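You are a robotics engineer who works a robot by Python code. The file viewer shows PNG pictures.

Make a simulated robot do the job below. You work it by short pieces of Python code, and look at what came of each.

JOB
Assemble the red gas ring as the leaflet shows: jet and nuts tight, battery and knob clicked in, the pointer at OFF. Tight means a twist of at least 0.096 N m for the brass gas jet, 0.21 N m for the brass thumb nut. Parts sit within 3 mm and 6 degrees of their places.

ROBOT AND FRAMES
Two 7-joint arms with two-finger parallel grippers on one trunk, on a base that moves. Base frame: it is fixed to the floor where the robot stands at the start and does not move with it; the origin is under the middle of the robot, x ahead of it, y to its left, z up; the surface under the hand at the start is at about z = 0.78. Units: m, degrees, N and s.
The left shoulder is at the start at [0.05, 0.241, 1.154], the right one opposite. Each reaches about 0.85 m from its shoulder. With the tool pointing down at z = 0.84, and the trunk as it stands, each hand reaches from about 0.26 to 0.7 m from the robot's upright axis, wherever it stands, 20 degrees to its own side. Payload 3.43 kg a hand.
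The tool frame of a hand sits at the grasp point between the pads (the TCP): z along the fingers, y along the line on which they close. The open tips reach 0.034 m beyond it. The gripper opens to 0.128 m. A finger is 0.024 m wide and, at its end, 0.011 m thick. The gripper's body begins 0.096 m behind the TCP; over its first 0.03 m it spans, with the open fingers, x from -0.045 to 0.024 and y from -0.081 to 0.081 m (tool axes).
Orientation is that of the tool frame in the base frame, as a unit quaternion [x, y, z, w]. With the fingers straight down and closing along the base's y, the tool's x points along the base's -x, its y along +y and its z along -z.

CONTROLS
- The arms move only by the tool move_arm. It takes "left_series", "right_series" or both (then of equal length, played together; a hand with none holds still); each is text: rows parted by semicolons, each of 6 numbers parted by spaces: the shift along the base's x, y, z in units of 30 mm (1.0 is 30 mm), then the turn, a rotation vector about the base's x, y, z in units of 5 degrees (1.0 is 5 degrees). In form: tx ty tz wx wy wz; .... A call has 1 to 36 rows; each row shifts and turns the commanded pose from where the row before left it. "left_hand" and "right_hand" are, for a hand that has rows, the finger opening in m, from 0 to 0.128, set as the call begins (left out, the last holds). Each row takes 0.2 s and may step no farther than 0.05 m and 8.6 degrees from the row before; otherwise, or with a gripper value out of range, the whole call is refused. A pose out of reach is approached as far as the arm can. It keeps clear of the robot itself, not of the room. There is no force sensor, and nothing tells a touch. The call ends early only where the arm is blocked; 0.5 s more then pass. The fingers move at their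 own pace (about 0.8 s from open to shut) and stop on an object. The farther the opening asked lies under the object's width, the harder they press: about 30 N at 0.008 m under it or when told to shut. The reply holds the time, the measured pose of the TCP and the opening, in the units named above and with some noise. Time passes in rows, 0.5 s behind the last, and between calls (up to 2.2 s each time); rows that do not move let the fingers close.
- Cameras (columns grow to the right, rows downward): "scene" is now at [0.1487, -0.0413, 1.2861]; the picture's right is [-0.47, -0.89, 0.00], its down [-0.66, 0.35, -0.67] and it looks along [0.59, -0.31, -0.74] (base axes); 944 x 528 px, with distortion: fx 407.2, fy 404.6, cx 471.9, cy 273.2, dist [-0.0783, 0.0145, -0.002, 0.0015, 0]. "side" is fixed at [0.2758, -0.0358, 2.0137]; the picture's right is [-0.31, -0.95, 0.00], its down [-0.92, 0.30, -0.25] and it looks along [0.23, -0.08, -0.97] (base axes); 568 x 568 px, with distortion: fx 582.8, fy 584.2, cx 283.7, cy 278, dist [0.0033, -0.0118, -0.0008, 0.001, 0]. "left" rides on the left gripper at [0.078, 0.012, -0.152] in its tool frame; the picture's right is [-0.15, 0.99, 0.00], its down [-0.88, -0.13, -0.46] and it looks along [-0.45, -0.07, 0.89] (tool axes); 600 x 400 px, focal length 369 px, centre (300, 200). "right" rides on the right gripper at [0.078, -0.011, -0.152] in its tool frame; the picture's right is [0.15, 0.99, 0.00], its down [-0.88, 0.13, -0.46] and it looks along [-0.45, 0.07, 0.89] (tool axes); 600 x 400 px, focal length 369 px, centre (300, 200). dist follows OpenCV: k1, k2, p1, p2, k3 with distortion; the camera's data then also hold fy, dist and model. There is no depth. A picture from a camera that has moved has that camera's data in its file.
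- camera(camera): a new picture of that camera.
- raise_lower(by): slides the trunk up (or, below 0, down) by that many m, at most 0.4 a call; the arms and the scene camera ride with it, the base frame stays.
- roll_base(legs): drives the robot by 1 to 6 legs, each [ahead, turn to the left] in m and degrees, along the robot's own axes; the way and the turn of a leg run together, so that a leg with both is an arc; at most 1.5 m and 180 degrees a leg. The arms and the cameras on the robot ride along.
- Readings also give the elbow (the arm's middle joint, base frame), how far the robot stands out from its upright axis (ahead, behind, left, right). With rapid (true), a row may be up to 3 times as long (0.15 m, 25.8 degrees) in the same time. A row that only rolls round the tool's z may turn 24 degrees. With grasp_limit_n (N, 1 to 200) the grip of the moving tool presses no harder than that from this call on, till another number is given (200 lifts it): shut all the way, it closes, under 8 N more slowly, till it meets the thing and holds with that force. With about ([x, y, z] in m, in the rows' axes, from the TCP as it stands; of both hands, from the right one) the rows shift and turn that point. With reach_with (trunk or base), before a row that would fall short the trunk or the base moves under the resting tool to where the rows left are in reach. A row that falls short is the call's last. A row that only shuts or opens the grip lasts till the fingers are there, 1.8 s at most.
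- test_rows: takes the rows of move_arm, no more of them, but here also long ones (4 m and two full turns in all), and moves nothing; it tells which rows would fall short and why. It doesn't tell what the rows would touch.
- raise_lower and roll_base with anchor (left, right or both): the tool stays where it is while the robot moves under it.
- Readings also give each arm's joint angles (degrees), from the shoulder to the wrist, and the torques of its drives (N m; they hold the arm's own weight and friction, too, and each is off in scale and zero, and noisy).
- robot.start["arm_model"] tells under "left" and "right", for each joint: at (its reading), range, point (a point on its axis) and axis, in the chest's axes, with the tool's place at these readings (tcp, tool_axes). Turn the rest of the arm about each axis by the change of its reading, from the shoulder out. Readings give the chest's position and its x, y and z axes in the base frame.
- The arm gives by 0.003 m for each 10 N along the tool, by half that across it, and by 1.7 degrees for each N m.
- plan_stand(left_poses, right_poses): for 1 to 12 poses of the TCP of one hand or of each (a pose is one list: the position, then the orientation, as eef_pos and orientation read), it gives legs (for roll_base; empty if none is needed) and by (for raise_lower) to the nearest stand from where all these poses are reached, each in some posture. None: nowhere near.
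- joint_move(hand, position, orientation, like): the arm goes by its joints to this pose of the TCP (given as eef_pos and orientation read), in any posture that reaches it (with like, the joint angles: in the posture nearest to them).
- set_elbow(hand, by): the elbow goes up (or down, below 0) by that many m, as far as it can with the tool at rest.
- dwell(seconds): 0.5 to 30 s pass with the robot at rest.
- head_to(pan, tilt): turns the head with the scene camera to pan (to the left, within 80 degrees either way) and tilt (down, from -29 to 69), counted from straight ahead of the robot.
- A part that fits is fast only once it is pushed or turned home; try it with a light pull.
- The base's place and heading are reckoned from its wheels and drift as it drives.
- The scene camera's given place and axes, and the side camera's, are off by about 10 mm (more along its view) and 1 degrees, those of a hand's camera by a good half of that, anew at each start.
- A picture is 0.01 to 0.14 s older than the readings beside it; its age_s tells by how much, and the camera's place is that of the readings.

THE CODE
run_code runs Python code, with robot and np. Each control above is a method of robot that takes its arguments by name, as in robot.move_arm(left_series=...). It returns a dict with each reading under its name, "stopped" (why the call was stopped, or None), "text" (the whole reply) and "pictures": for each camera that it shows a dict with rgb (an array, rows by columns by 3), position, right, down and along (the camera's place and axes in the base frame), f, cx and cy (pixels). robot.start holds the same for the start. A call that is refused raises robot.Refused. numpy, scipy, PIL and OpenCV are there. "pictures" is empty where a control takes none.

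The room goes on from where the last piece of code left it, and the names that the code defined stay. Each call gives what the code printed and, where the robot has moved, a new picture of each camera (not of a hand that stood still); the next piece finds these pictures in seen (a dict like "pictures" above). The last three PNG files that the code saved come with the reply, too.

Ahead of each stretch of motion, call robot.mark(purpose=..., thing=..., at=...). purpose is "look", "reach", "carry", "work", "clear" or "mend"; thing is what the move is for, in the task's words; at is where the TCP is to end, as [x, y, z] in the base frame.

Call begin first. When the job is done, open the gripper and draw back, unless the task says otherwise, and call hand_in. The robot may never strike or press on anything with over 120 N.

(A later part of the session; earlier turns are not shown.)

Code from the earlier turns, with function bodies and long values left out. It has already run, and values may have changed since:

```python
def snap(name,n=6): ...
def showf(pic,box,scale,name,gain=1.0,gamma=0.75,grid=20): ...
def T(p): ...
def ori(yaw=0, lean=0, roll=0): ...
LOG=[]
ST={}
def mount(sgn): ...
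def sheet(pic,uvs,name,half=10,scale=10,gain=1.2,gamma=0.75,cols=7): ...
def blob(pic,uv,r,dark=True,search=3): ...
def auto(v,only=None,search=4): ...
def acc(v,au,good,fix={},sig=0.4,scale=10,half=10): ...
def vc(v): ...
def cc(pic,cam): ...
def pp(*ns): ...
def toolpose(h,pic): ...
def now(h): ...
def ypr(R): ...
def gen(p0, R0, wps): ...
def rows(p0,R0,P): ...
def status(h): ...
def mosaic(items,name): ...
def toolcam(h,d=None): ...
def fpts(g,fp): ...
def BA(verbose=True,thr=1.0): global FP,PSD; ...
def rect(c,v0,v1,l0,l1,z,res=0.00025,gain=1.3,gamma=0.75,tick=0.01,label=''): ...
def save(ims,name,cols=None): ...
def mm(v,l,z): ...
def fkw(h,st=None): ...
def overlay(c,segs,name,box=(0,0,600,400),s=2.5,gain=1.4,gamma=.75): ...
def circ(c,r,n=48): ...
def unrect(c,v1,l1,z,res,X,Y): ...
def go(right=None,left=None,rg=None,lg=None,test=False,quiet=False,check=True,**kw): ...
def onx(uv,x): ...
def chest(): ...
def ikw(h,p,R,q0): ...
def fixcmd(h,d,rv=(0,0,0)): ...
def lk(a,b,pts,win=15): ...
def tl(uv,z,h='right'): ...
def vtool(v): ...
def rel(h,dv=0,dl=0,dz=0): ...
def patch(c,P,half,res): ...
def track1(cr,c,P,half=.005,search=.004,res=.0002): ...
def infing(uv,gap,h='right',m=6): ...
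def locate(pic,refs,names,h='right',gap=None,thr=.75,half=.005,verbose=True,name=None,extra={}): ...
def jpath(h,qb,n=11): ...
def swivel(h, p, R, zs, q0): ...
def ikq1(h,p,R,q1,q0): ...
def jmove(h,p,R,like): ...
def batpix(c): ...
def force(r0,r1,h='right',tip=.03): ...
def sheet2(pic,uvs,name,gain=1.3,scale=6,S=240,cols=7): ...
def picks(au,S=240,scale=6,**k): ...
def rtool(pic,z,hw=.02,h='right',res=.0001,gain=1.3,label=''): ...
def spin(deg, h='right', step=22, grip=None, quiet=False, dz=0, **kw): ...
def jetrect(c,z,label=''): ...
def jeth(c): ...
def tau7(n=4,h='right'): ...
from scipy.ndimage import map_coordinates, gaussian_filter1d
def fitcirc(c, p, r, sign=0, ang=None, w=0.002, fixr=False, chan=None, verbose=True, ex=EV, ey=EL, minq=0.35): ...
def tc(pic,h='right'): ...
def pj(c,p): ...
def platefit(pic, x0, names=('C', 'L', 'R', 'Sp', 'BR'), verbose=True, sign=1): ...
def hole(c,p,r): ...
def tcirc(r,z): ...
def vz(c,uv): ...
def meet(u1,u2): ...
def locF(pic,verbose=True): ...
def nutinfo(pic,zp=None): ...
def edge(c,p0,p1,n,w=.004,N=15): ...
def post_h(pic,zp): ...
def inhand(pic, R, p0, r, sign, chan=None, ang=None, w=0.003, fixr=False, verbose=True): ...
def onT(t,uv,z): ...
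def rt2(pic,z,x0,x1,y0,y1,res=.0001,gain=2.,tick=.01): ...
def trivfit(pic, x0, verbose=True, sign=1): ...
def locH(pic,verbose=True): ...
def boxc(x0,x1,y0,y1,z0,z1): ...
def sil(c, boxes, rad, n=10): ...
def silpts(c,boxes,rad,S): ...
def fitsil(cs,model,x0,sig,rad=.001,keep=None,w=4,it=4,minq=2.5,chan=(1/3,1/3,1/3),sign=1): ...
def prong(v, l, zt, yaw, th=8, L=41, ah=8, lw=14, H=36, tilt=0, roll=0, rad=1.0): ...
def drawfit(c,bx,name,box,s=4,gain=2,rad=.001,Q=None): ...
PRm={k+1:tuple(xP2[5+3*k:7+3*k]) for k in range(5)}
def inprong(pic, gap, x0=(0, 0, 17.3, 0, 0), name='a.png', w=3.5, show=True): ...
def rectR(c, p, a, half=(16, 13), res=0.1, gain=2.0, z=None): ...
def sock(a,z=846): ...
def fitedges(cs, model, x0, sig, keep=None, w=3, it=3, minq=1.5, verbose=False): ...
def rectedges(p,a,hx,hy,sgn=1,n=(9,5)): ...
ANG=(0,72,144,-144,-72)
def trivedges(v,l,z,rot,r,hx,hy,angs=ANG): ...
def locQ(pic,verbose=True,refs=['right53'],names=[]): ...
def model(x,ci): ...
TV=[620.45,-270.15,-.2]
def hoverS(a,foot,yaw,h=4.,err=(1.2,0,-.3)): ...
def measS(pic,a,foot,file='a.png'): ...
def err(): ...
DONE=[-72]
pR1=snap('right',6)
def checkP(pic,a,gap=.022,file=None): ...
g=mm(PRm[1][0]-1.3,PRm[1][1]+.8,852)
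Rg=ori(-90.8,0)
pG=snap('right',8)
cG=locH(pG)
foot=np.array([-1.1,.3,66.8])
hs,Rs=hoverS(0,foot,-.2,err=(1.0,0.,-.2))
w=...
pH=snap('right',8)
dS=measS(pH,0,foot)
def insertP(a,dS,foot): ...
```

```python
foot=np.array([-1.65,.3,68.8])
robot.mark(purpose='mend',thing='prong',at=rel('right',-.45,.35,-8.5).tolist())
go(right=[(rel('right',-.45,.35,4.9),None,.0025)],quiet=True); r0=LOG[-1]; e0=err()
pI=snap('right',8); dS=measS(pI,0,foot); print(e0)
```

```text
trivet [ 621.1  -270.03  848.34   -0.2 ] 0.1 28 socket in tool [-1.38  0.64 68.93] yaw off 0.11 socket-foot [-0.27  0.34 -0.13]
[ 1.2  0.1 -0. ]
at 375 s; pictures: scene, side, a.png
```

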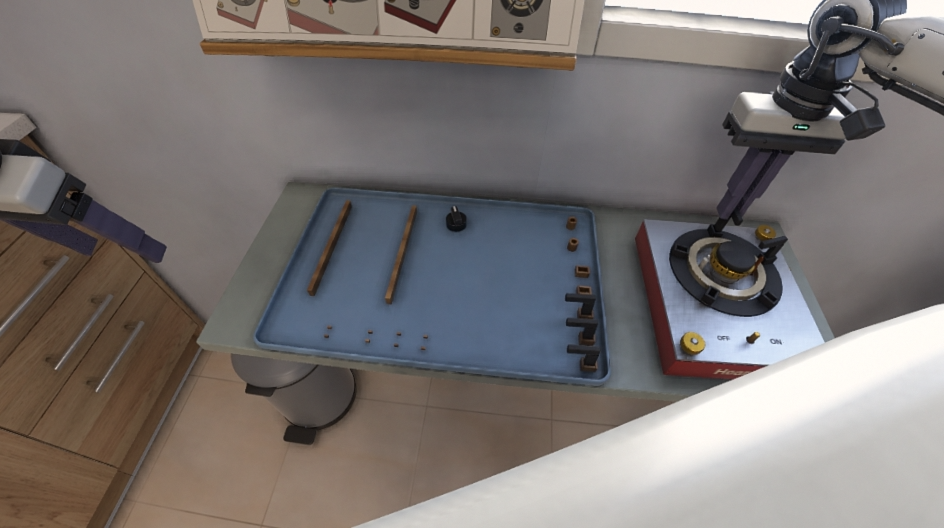

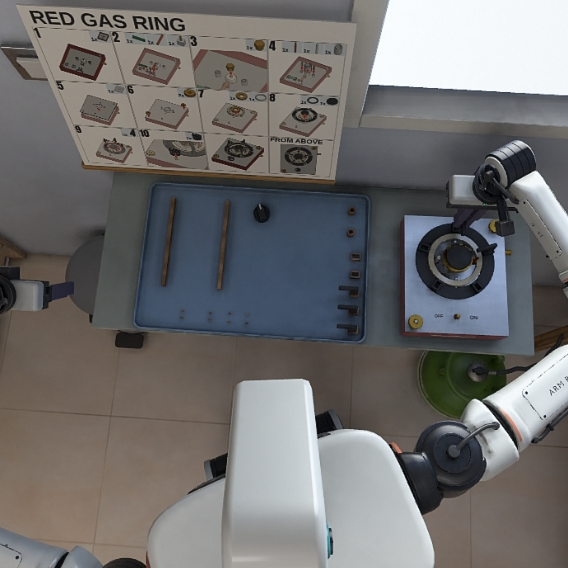

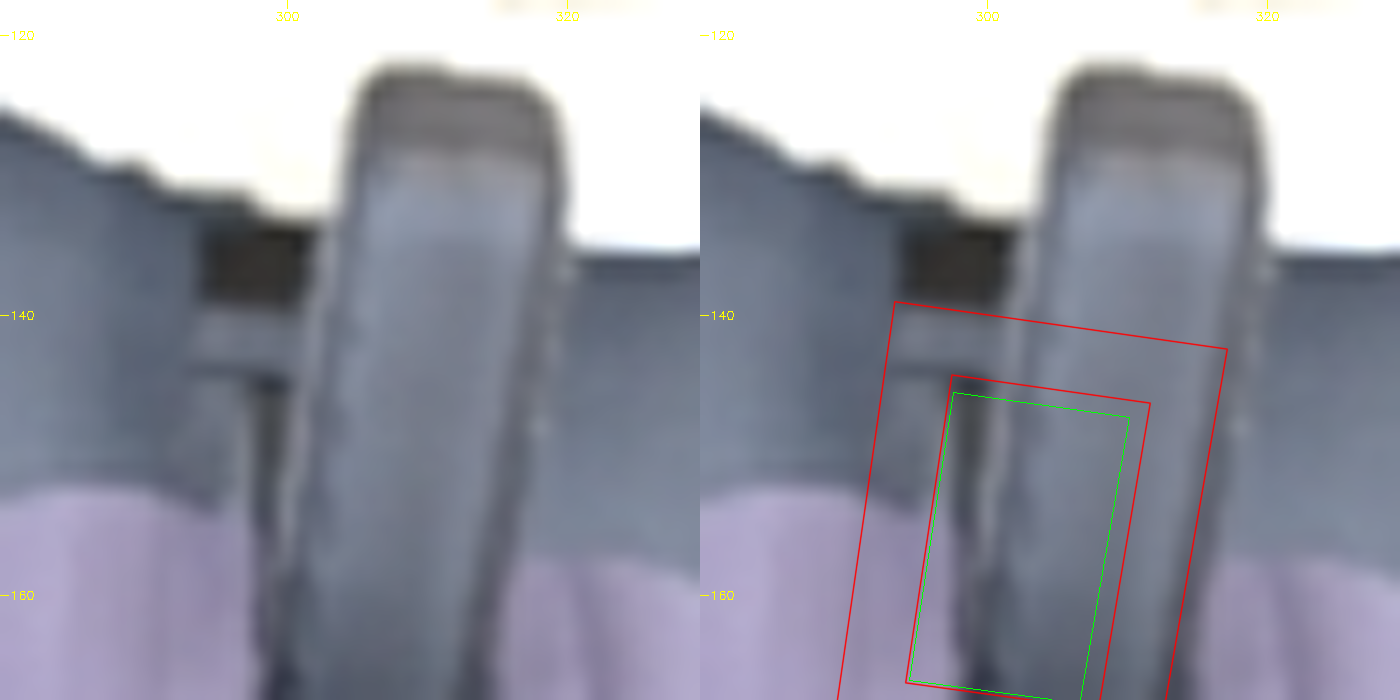

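```python
go(right=[(rel('right',-.45,.55,0),None,.0004),(rel('right',-.45,.55,-3),None,.001)],quiet=True)
print('F',force(r0,LOG[-1]),err()-e0)
pI=snap('right',8); dS=measS(pI,0,foot)
```

```text
F [ 0.3 -0.2  5.4] [ 0.  -1.   2.8]
trivet [ 621.15 -270.6   848.17   -0.12] 0.13 28 socket in tool [-1.88  0.58 68.95] yaw off 0.29 socket-foot [ 0.23  0.28 -0.15]
at 377 s; pictures: scene, side, a.png
```

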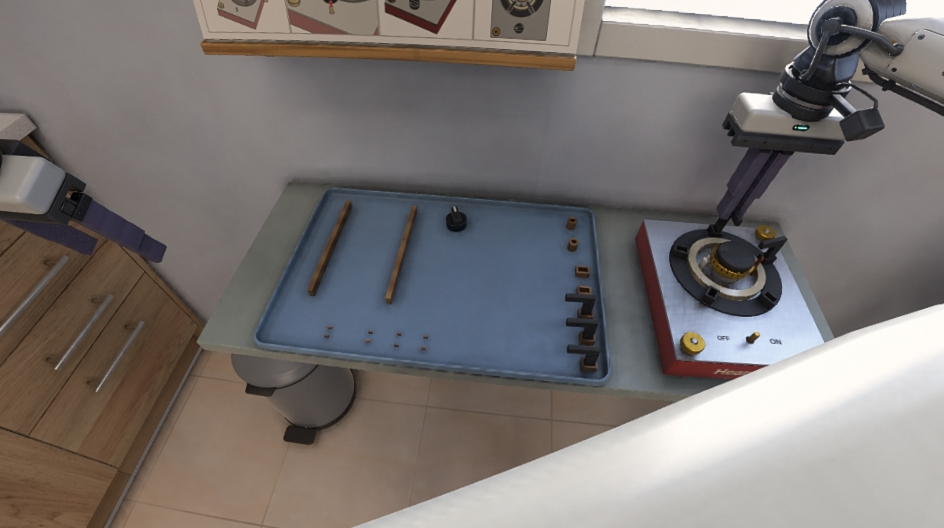

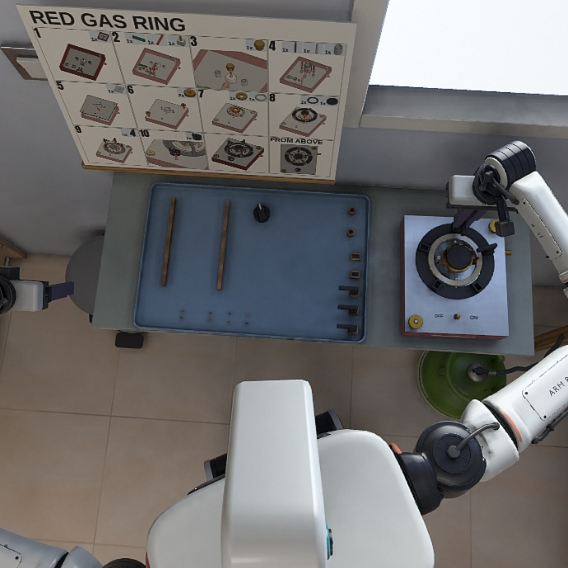

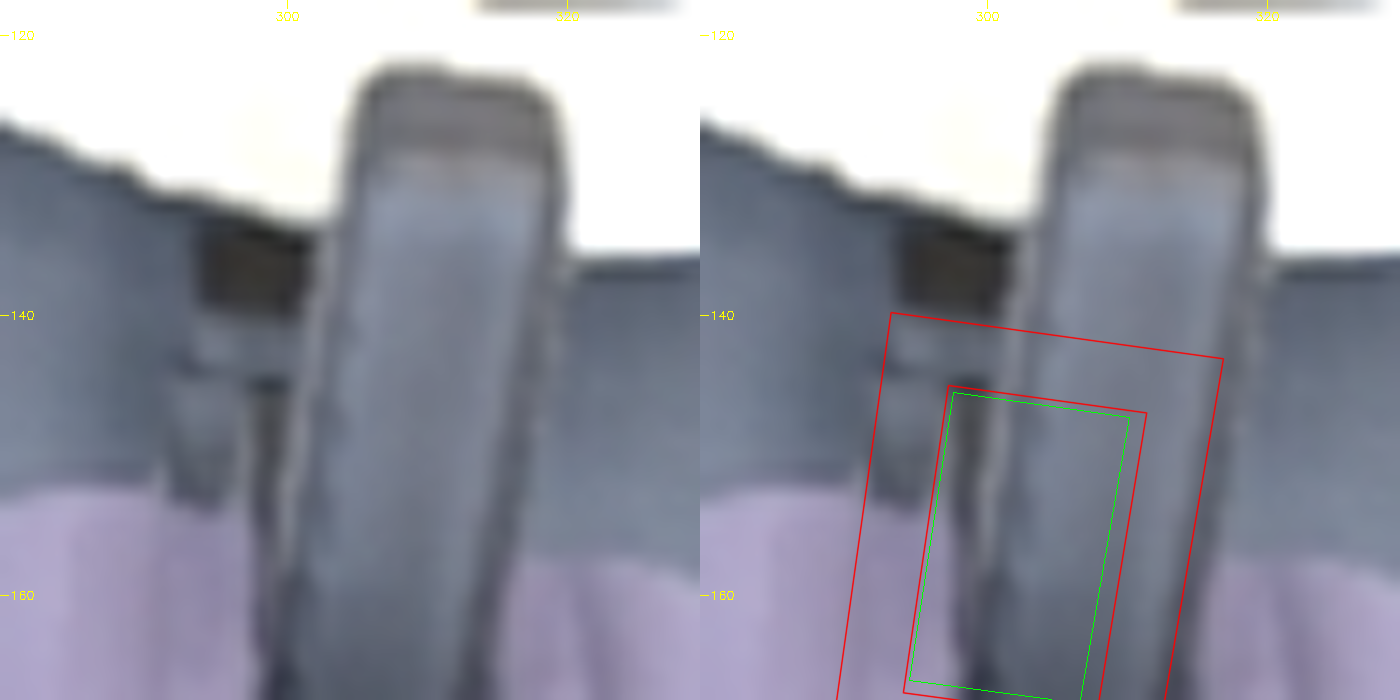

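```python
go(right=[(rel('right',.1,.3,1.6),None,.002),(rel('right',.15,1.2,1.4),None,.0003)],quiet=True)
print('F',force(r0,LOG[-1]),err()-e0)
pI=snap('right',8); dS=measS(pI,0,foot)
```

```text
F [-0.  -0.8  0.8] [-1.1 -1.7  0.3]
trivet [ 620.07 -270.44  847.89   -0.28] 0.08 28 socket in tool [-1.82 -0.45 68.12] yaw off 0.2 socket-foot [ 0.16 -0.75  0.68]
at 378 s; pictures: scene, side, a.png
```

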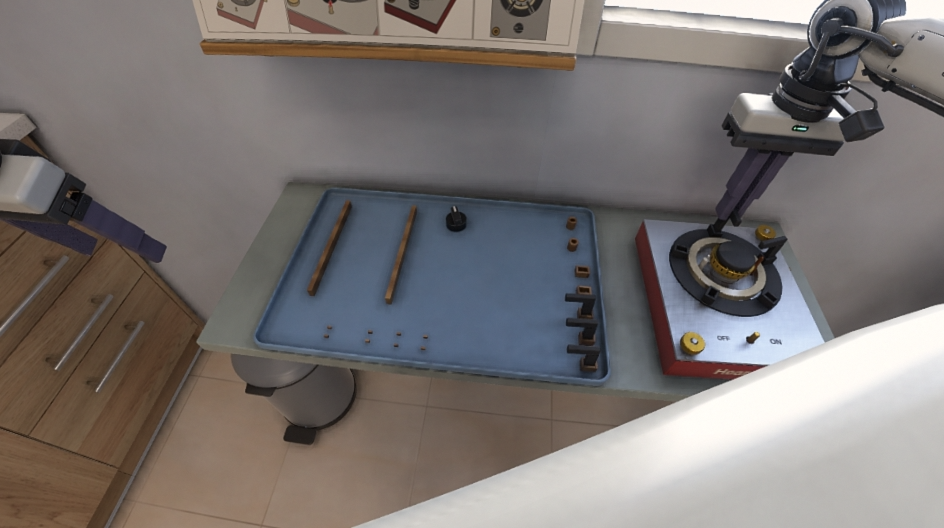

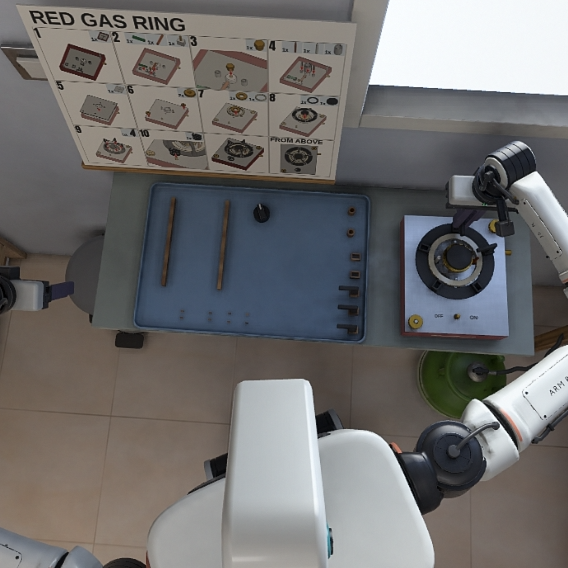

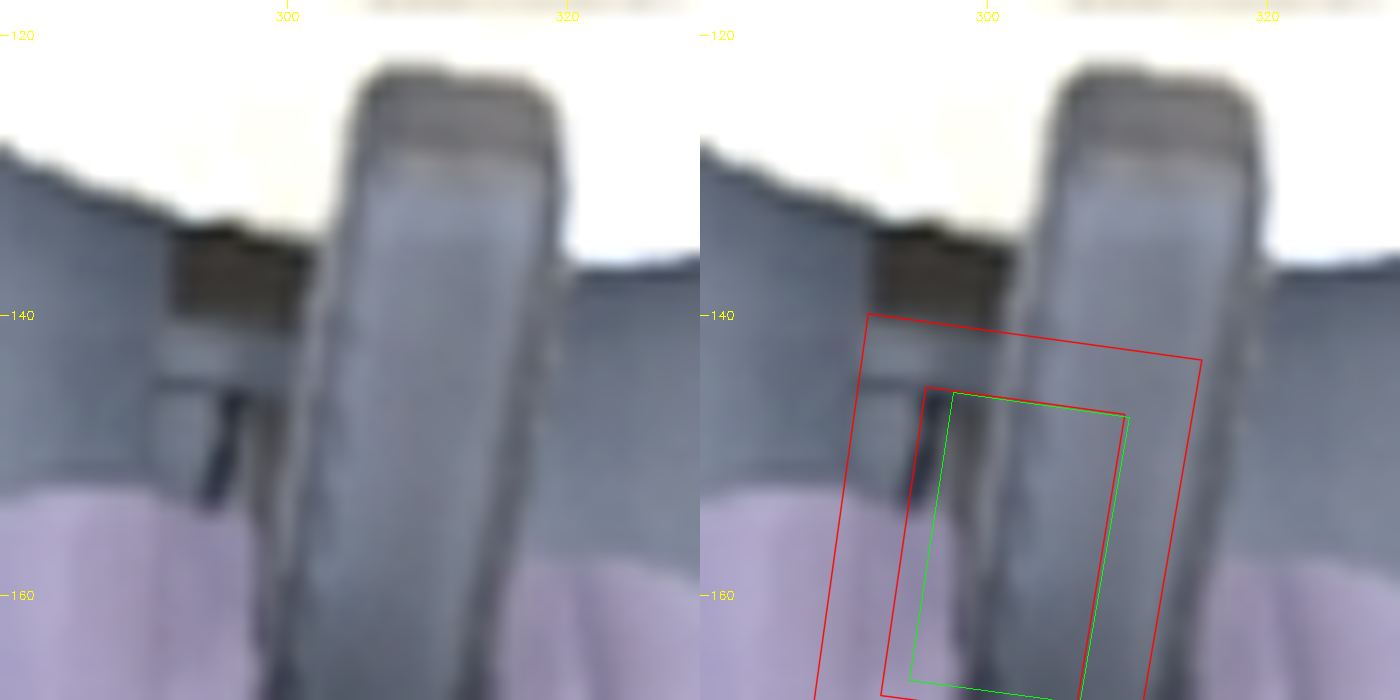

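```python
foot=np.array([-1.7,.05,68.9])
robot.mark(purpose='carry',thing='prong',at=rel('right',.2,-.9,-12.3).tolist())
go(right=[(rel('right',.1,-.4,-2),None,.002),(rel('right',.2,-.9,-12.6),None,.003)])
print('F',force(r0,LOG[-1]),err()-e0)
pI=snap('right',8); dS=measS(pI,0,foot)
```

```text
right TCP [ 689.5 -270.2  904.5] ypr [-0.4  0.2  0.1] err [ 1.3 -0.5  1.4] [ 0.11 -0.16 -0.19] read-cam [-2.1 -0.6 -0.2] gap 0.0074 
   q [73.6, 81.6, -74.7, 88.5, -92.3, 88.8, -148.3] tau [8.14, 2.62, 6.65, 0.64, 0.03, -0.07, 0.08] t 379.5
F [-0.5  0.1  3.8] [ 0.1 -0.6  1.4]
trivet [ 621.1  -269.67  848.32   -0.08] 0.12 28 socket in tool [-1.47  0.33 56.23] yaw off 0.31 socket-foot [-0.26  0.26 12.67]
at 380 s; pictures: scene, right, side, a.png
```

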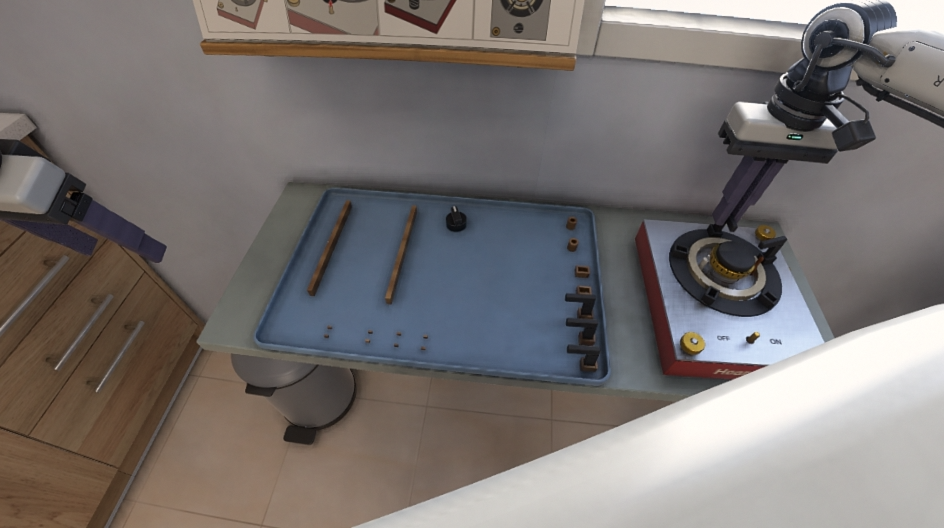

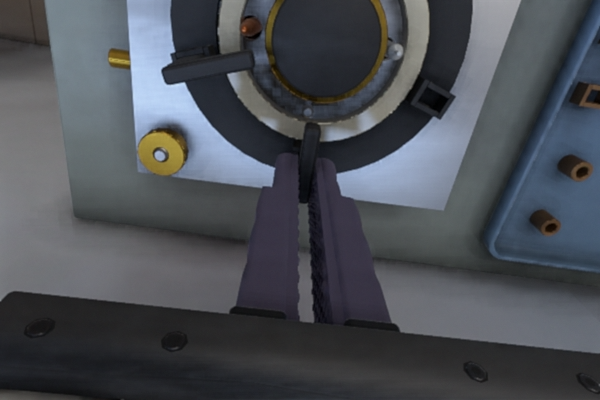

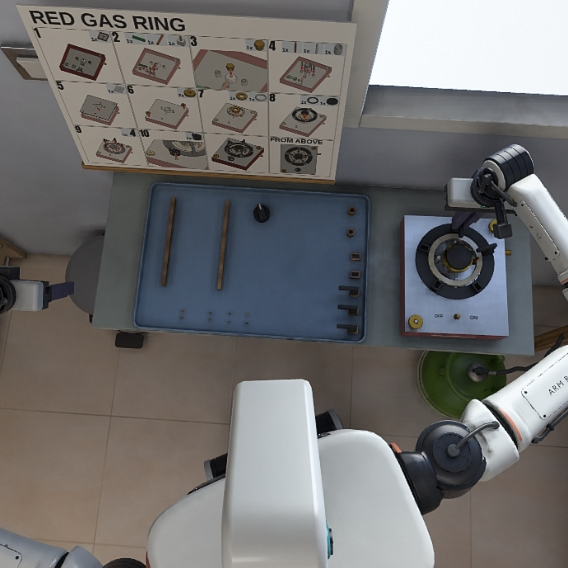

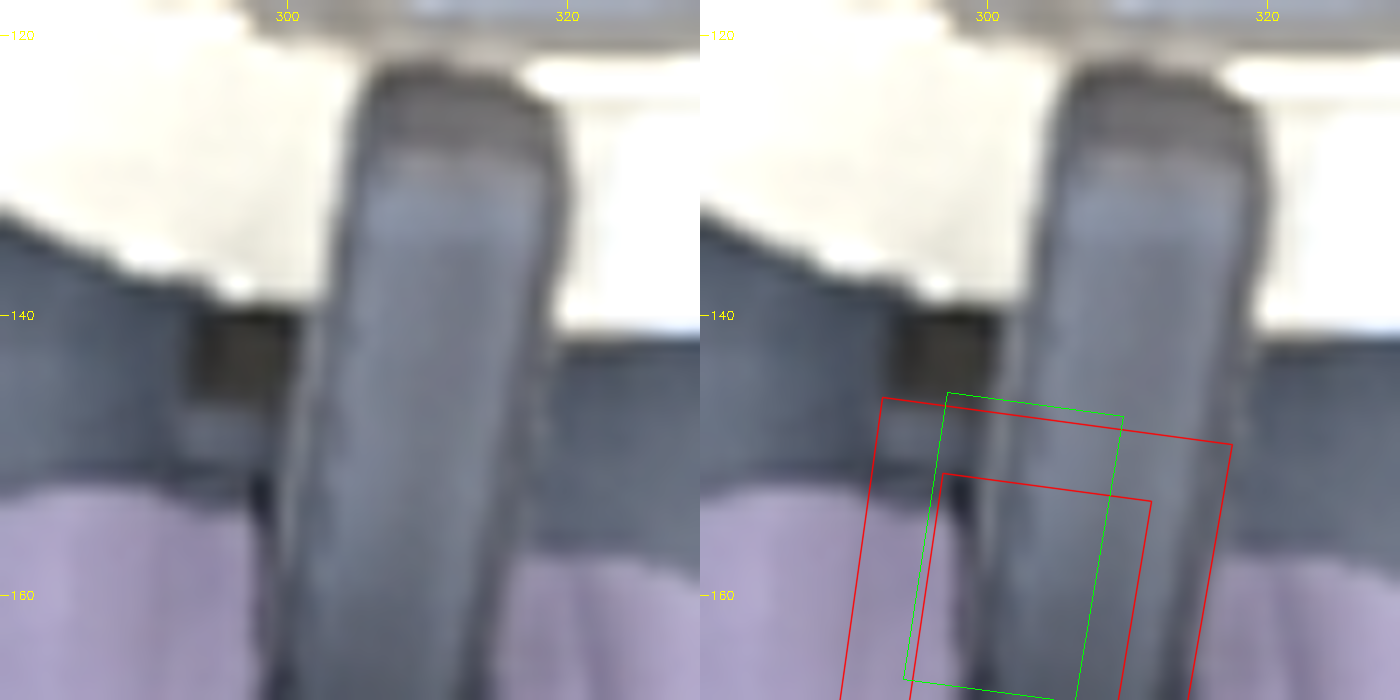

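```python
def releaseP(a,up=.8):
    DONE.append(a)
    robot.mark(purpose='clear',thing='prong',at=rel('right',0,0,33).tolist())
    go(right=[(rel('right',0,0,up),None,.004),('wait',2),(rel('right',0,0,33),None,.012)],rg=.022,quiet=True)
    p=snap('right',6); globals()['pR%d'%len(DONE)]=p
    try: checkP(p,a,file='b.png')
    except Exception as e: print('check failed',e)
def pickP(k,via,lean=4.2,e=(1.2,.3,-1.3)):
    Rg=ori(-90.8,lean); g=mm(*PRm[k],834.2)-Rg@np.array([-.0012,0,.0165])-mm(*e); ax=Rg[:,2]
    robot.mark(purpose='reach',thing='prong',at=g.tolist())
    go(right=via+[(g-ax*.046+mm(0,-12,0),Rg,.035),(g-ax*.024,Rg,.018),(g,Rg,.008)],quiet=True)
    go(right=[('wait',1)],rg=0.0,grasp_limit_n=20)
    p=snap('right',8); globals()['pG']=p
    return inprong(p,ST['right_finger_gap'])
releaseP(0)
xh=pickP(3,[(mm(610,-160,932),ori(-55,2),.045)])
```

```text
trivet [ 621.11 -269.21  848.54   -0.01] prong tilt,side,yaw,dz [ 1.   -0.29 -0.41 -0.4 ] 0.21
right TCP [551.9 -61.3 852.4] ypr [-91.1   4.4  -0.1] err [0.  0.3 0.5] [-0.21  0.15 -0.31] read-cam [-1.4  0.1 -0.8] gap 0.0072 
   q [70.2, 62.2, -81.4, 118.9, -102.7, 91.0, -7.9] tau [10.52, 1.41, 6.29, 1.31, -0.03, 0.25, 0.11] t 386.4
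in hand [-1.54  0.45 18.29  0.41  0.2 ] 0.2
at 386 s; pictures: scene, right, side, b.png, a.png
```

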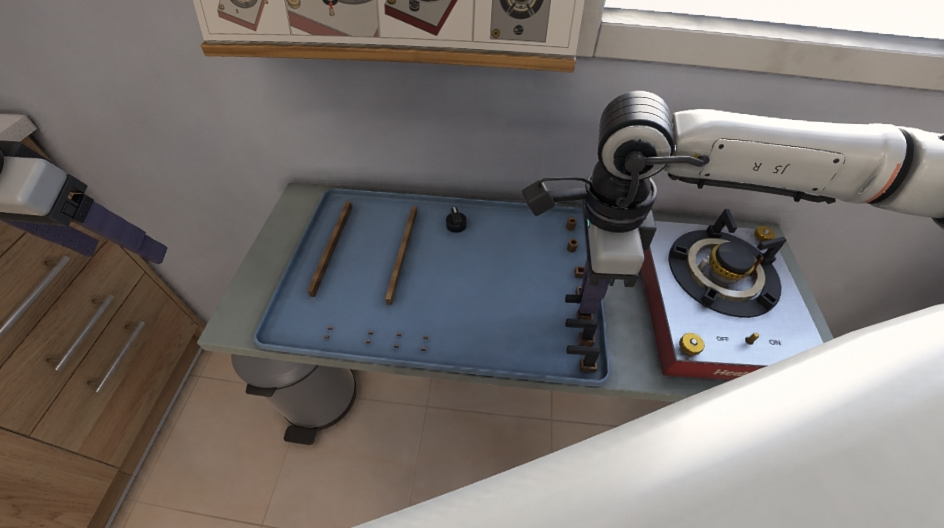

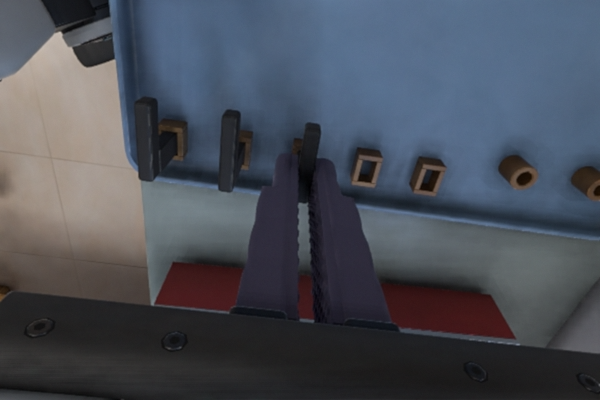

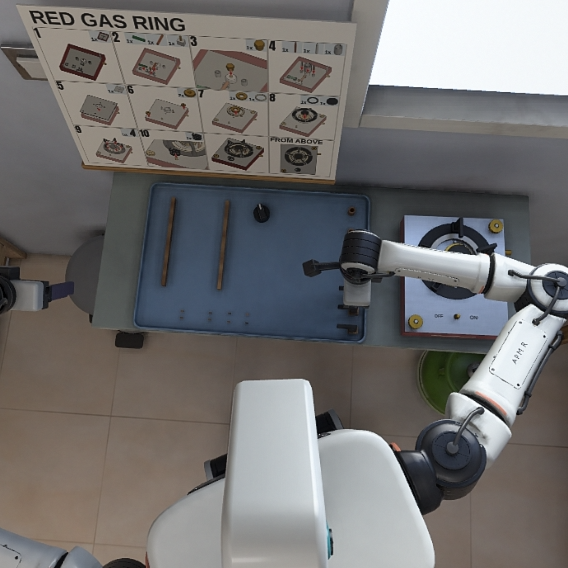

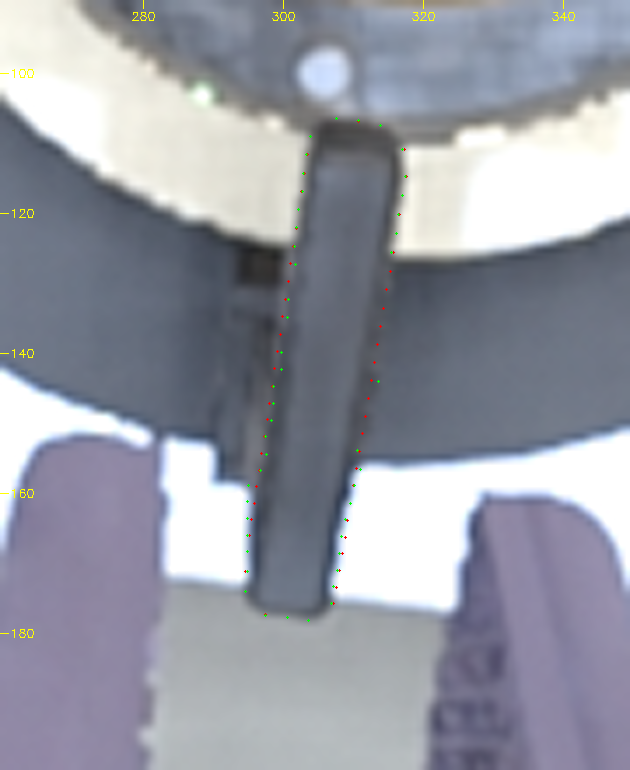

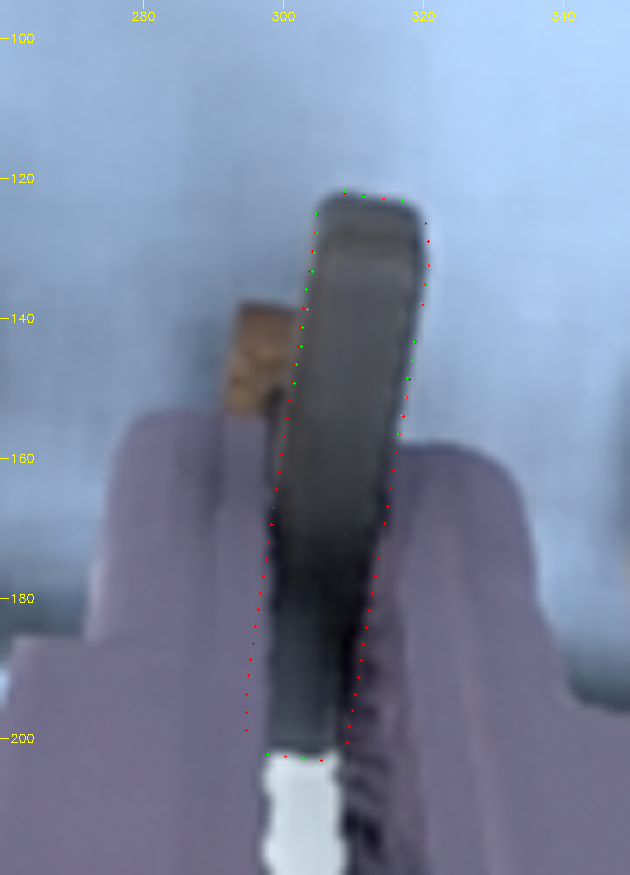

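```python
foot=np.array([-1.8,.05,69.4])
hs,Rs=hoverS(-144,foot,-144.2,h=3.,err=(.6,0.,-.2))
robot.mark(purpose='carry',thing='prong',at=(hs-mm(0,0,15.5)).tolist())
w=[(rel('right',0,1.1,16),None,.008),(mm(551,-110,914),ori(-103,2),.035),(mm(550,-210,942),ori(-125,0),.04),(hs+mm(-2,10,14),ori(-142,0),.035),(hs,Rs,.008)]
go(right=w)
pH=snap('right',8); dS=measS(pH,-144,foot)
```

```text
right TCP [ 565.7 -309.4  921.3] ypr [-144.3    0.2   -0.3] err [1.2 0.6 0.3] [ 0.07  0.34 -0.09] read-cam [-1.3 -1.1  0.2] gap 0.0071 
   q [74.3, 105.8, -77.7, 114.9, -87.2, 85.9, -1.7] tau [3.26, 2.79, 6.6, -0.33, -0.01, 0.0, 0.02] t 389.6
trivet [ 620.8  -269.41  849.64   -0.  ] 0.06 28 socket in tool [-1.65  0.32 71.64] yaw off 0.29 socket-foot [ 0.27 -0.13 -2.24]
at 390 s; pictures: scene, right, side, a.png
```

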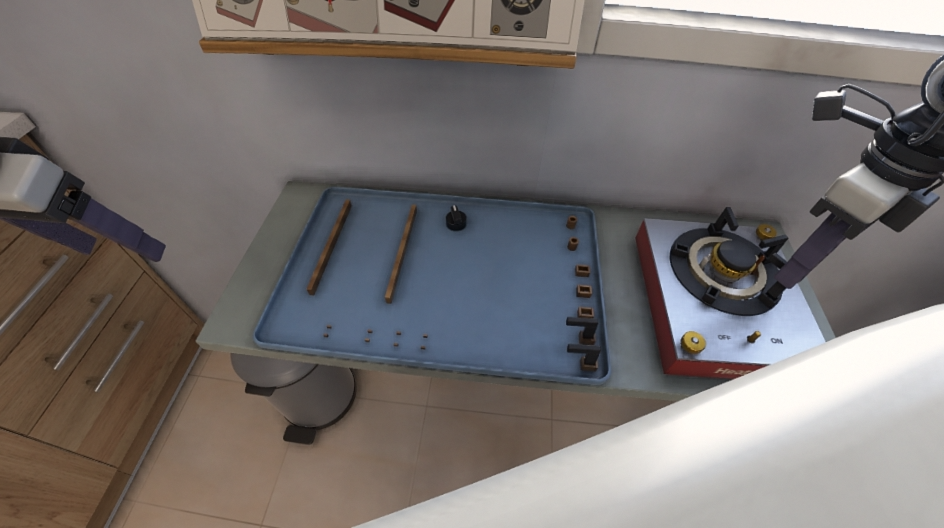

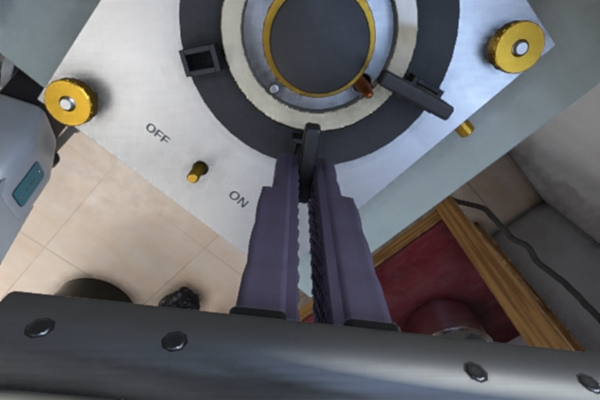

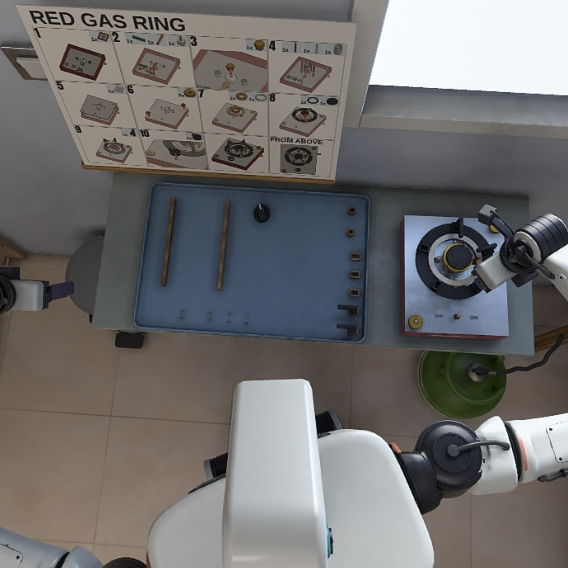

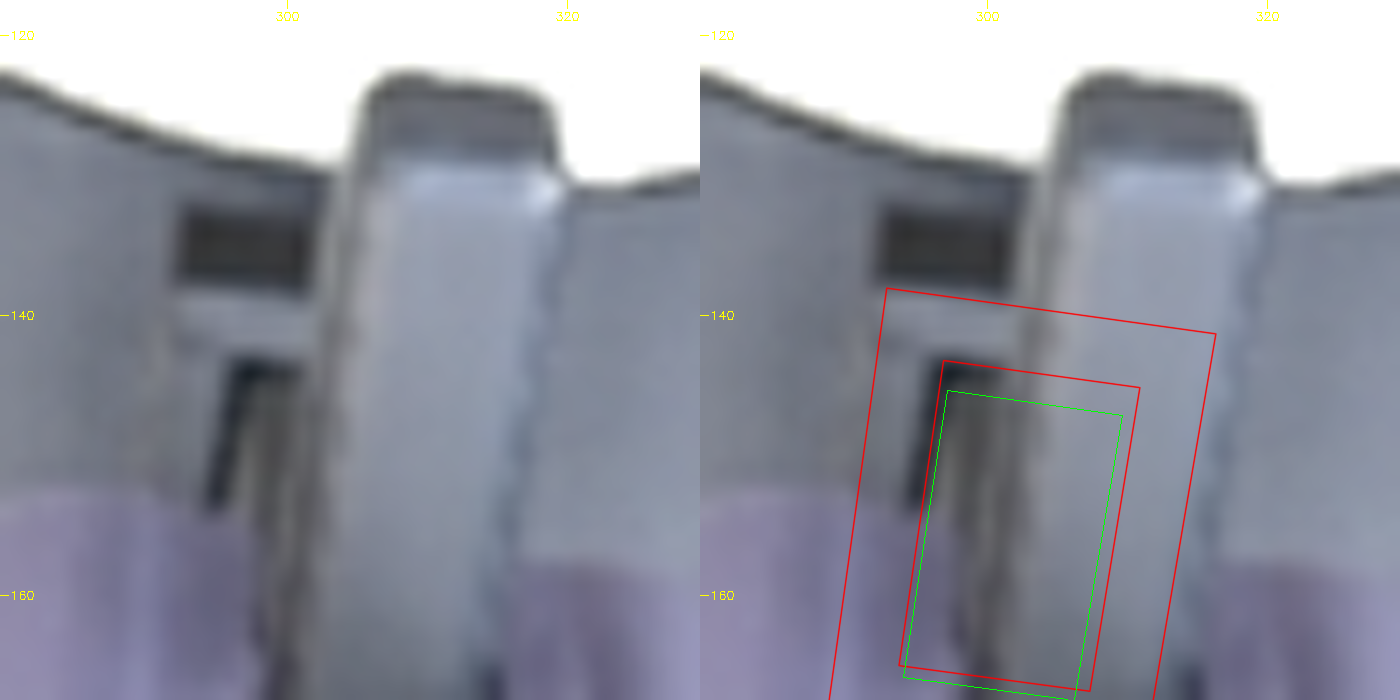

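```python
def insertP(a,d,foot,h):
    global r0,e0,pI
    r0=LOG[-1]; e0=err()
    go(right=[(rel('right',d[0],d[1],-h+.8),None,.002),(rel('right',d[0],d[1],-h-2),None,.001)],quiet=True)
    F=force(r0,LOG[-1]); e=err()-e0; print('F',F,e)
    pI=snap('right',8); s=measS(pI,a,foot)
    if e[2]>1.1: print('blocked?'); return False
    go(right=[(rel('right',0,0,-11.3),None,.003)]); print('F',force(r0,LOG[-1]),err()-e0)
    pI=snap('right',8); return measS(pI,a,foot)
foot=np.array([-1.5,.05,69.4])
ok=insertP(-144,(-.3,.26),foot,2.4)
```

```text
F [-0.3 -0.2  2.5] [-1.5 -0.4  0.7]
trivet [ 620.04 -270.09  849.35    0.18] 0.09 28 socket in tool [-1.11  1.43 68.31] yaw off 0.29 socket-foot [ 1.13 -0.88  1.09]
right TCP [ 563.3 -308.9  917.4] ypr [-144.3    0.1    0.2] err [-0.9  0.9 12.1] [-0.16 -0.05 -0.05] read-cam [ 0.5 -1.4 -0. ] gap 0.0076 
   q [73.5, 105.9, -78.3, 115.1, -87.8, 84.4, -1.5] tau [-1.75, 0.52, 0.06, 0.12, 0.03, -0.88, 0.07] t 391.6
F [-2.3 -1.4 24.2] [-2.1  0.3 11.8]
trivet [ 619.64 -269.52  850.58    0.09] 0.07 28 socket in tool [-1.22  1.19 66.83] yaw off 0.34 socket-foot [ 0.9  -0.76  2.57]
at 392 s; pictures: scene, right, side, a.png
```

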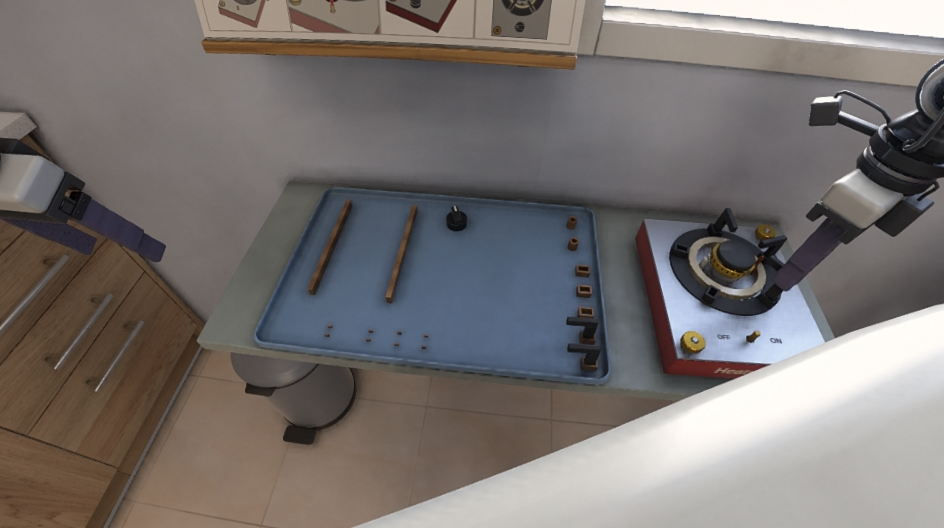

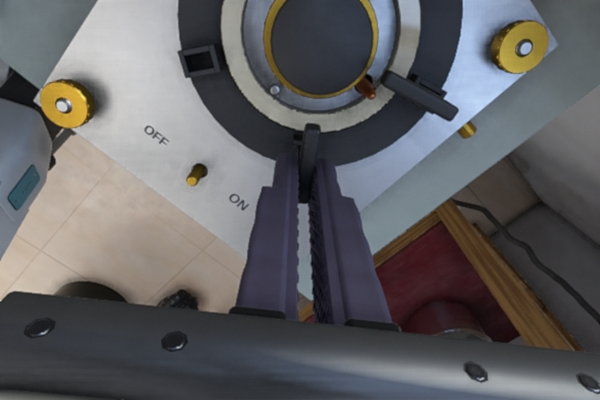

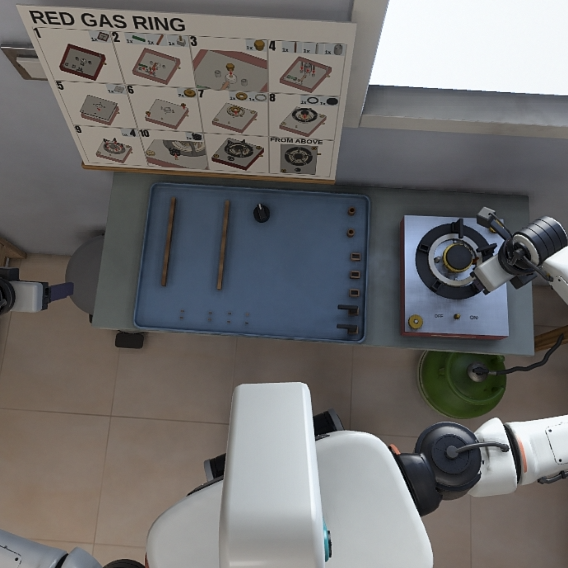

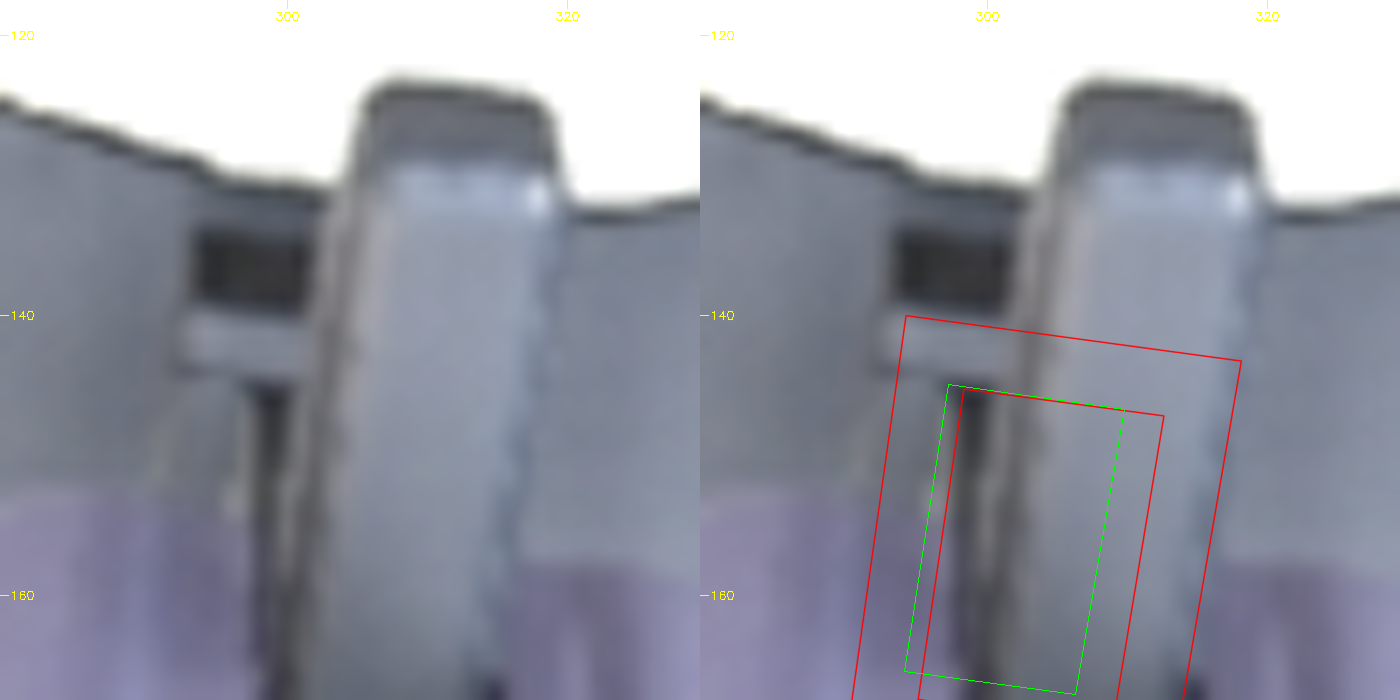

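```python
ty=np.array([.588,-.809]); tx=np.array([.809,.588])
robot.mark(purpose='mend',thing='prong',at=rel('right',.8,-.8,0).tolist())
d=ty*1.3+tx*.2
go(right=[(rel('right',0,0,10.8),None,.004),(rel('right',d[0],d[1],10.6),None,.0004)],quiet=True)
print('F',force(r0,LOG[-1]),err()-e0)
pI=snap('right',8); dS=measS(pI,-144,foot)
```

```text
F [0.5 1.3 1.5] [-0.3 -1.4  1.7]
trivet [ 621.68 -271.31  849.88    0.3 ] 0.1 28 socket in tool [-1.11  0.71 68.03] yaw off 0.39 socket-foot [ 0.72 -0.31  1.37]
at 393 s; pictures: scene, side, a.png
```

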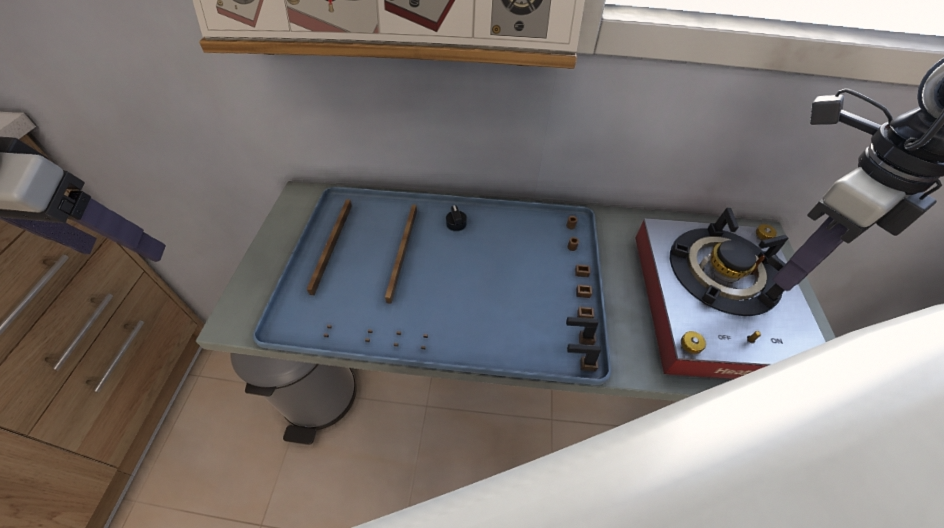

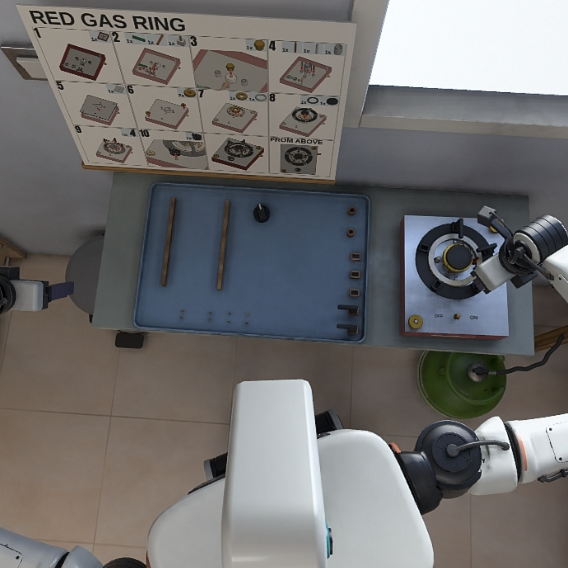

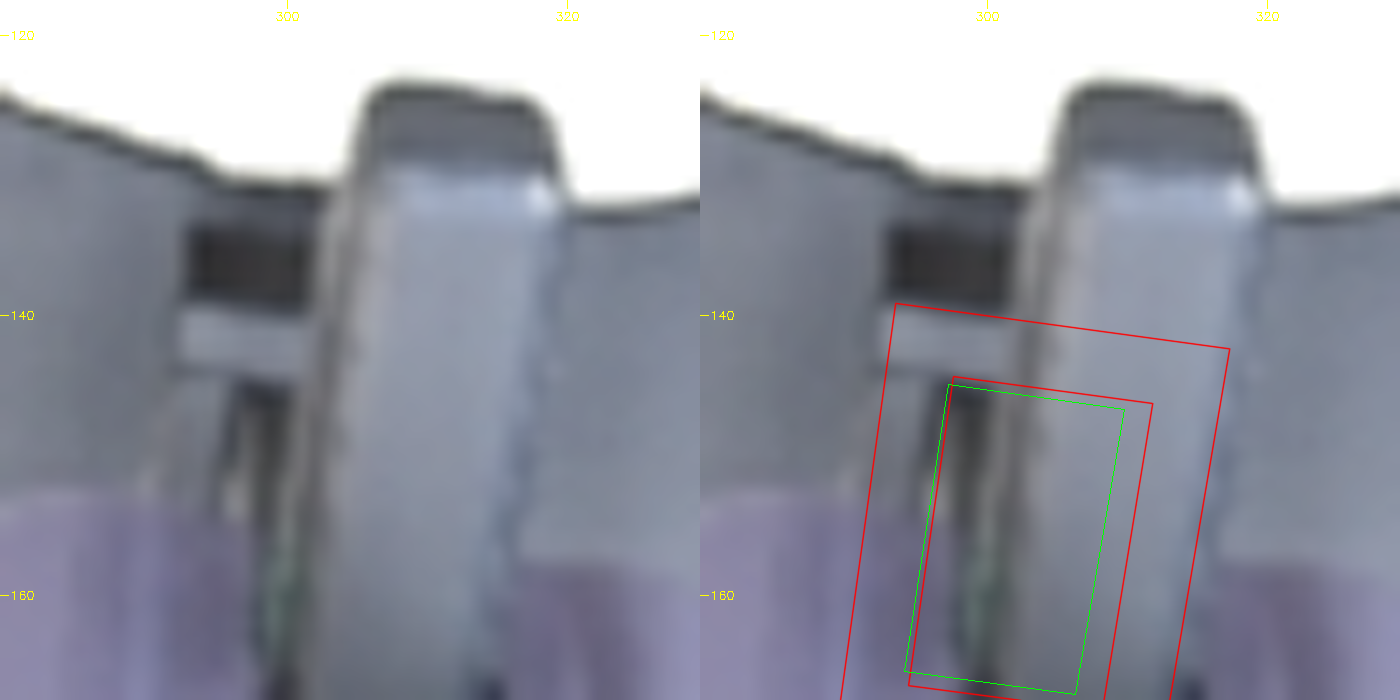

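```python
def prof(pic,x0,y0,x1,y1,n=41,wd=1):
    im=pic['f32'].mean(2); t=np.linspace(0,1,n)
    return np.mean([map_coordinates(im,[y0+(y1-y0)*t,x0+(x1-x0)*t+dx],order=3) for dx in np.linspace(-wd,wd,5)],0)
def edgey(pic,x,y0,y1,sg,wd=2):
    p=prof(pic,x,y0,x,y1,81,wd); g=sg*gaussian_filter1d(p,3,order=1); k=np.argmax(g[4:-4])+4; return round(y0+(y1-y0)*k/80,2)
for nm,p in(('grasp',pG),('hover',pH),('now',pI)):
    print(nm,'tip',edgey(p,312,118,126,-1),'tip top',edgey(p,312,126,133,1),'end',edgey(p,302.5,197,207,1,1.5))
pJ=snap('right',24)
for p in(pH,pJ):
    print(np.round(p['f32'][141:151,294:302].mean(2)).astype(int))
mosaic([(pH,(288,134,308,156),30,2.6),(pJ,(288,134,308,156),30,2.6)],'a.png')
pS=snap('scene',16); showf(pS,(745,265,805,315),16,'b.png',1.6)
```

```text
grasp tip 122.5 tip top 131.51 end 202.75
hover tip 122.7 tip top 129.32 end 202.5
now tip 123.1 tip top 130.2 end 203.12
[[39 41 43 43 44 44 45 45]
 [34 37 40 41 41 43 44 44]
 [36 35 27 23 24 28 32 35]
 [39 34 19  9  9 14 17 24]
 [39 32 16 10 15 17 18 26]
 [37 30 14 13 19 20 22 28]
 [35 26 12 14 20 19 22 27]
 [34 25 13 19 21 19 22 28]
 [33 22 14 23 22 19 22 29]
 [32 17 13 25 23 19 23 28]]
[[48 46 44 41 40 41 41 39]
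 [47 45 44 43 42 43 44 42]
 [43 42 42 41 42 43 43 42]
 [33 34 34 34 37 39 40 40]
 [38 37 28 20 19 23 26 34]
 [40 37 25 18 14 14 19 32]
 [38 35 23 21 17 14 20 32]
 [37 33 21 24 19 15 22 33]
 [35 30 20 25 20 16 23 33]
 [34 27 21 27 21 17 25 33]]
at 393 s; pictures: a.png, b.png
```

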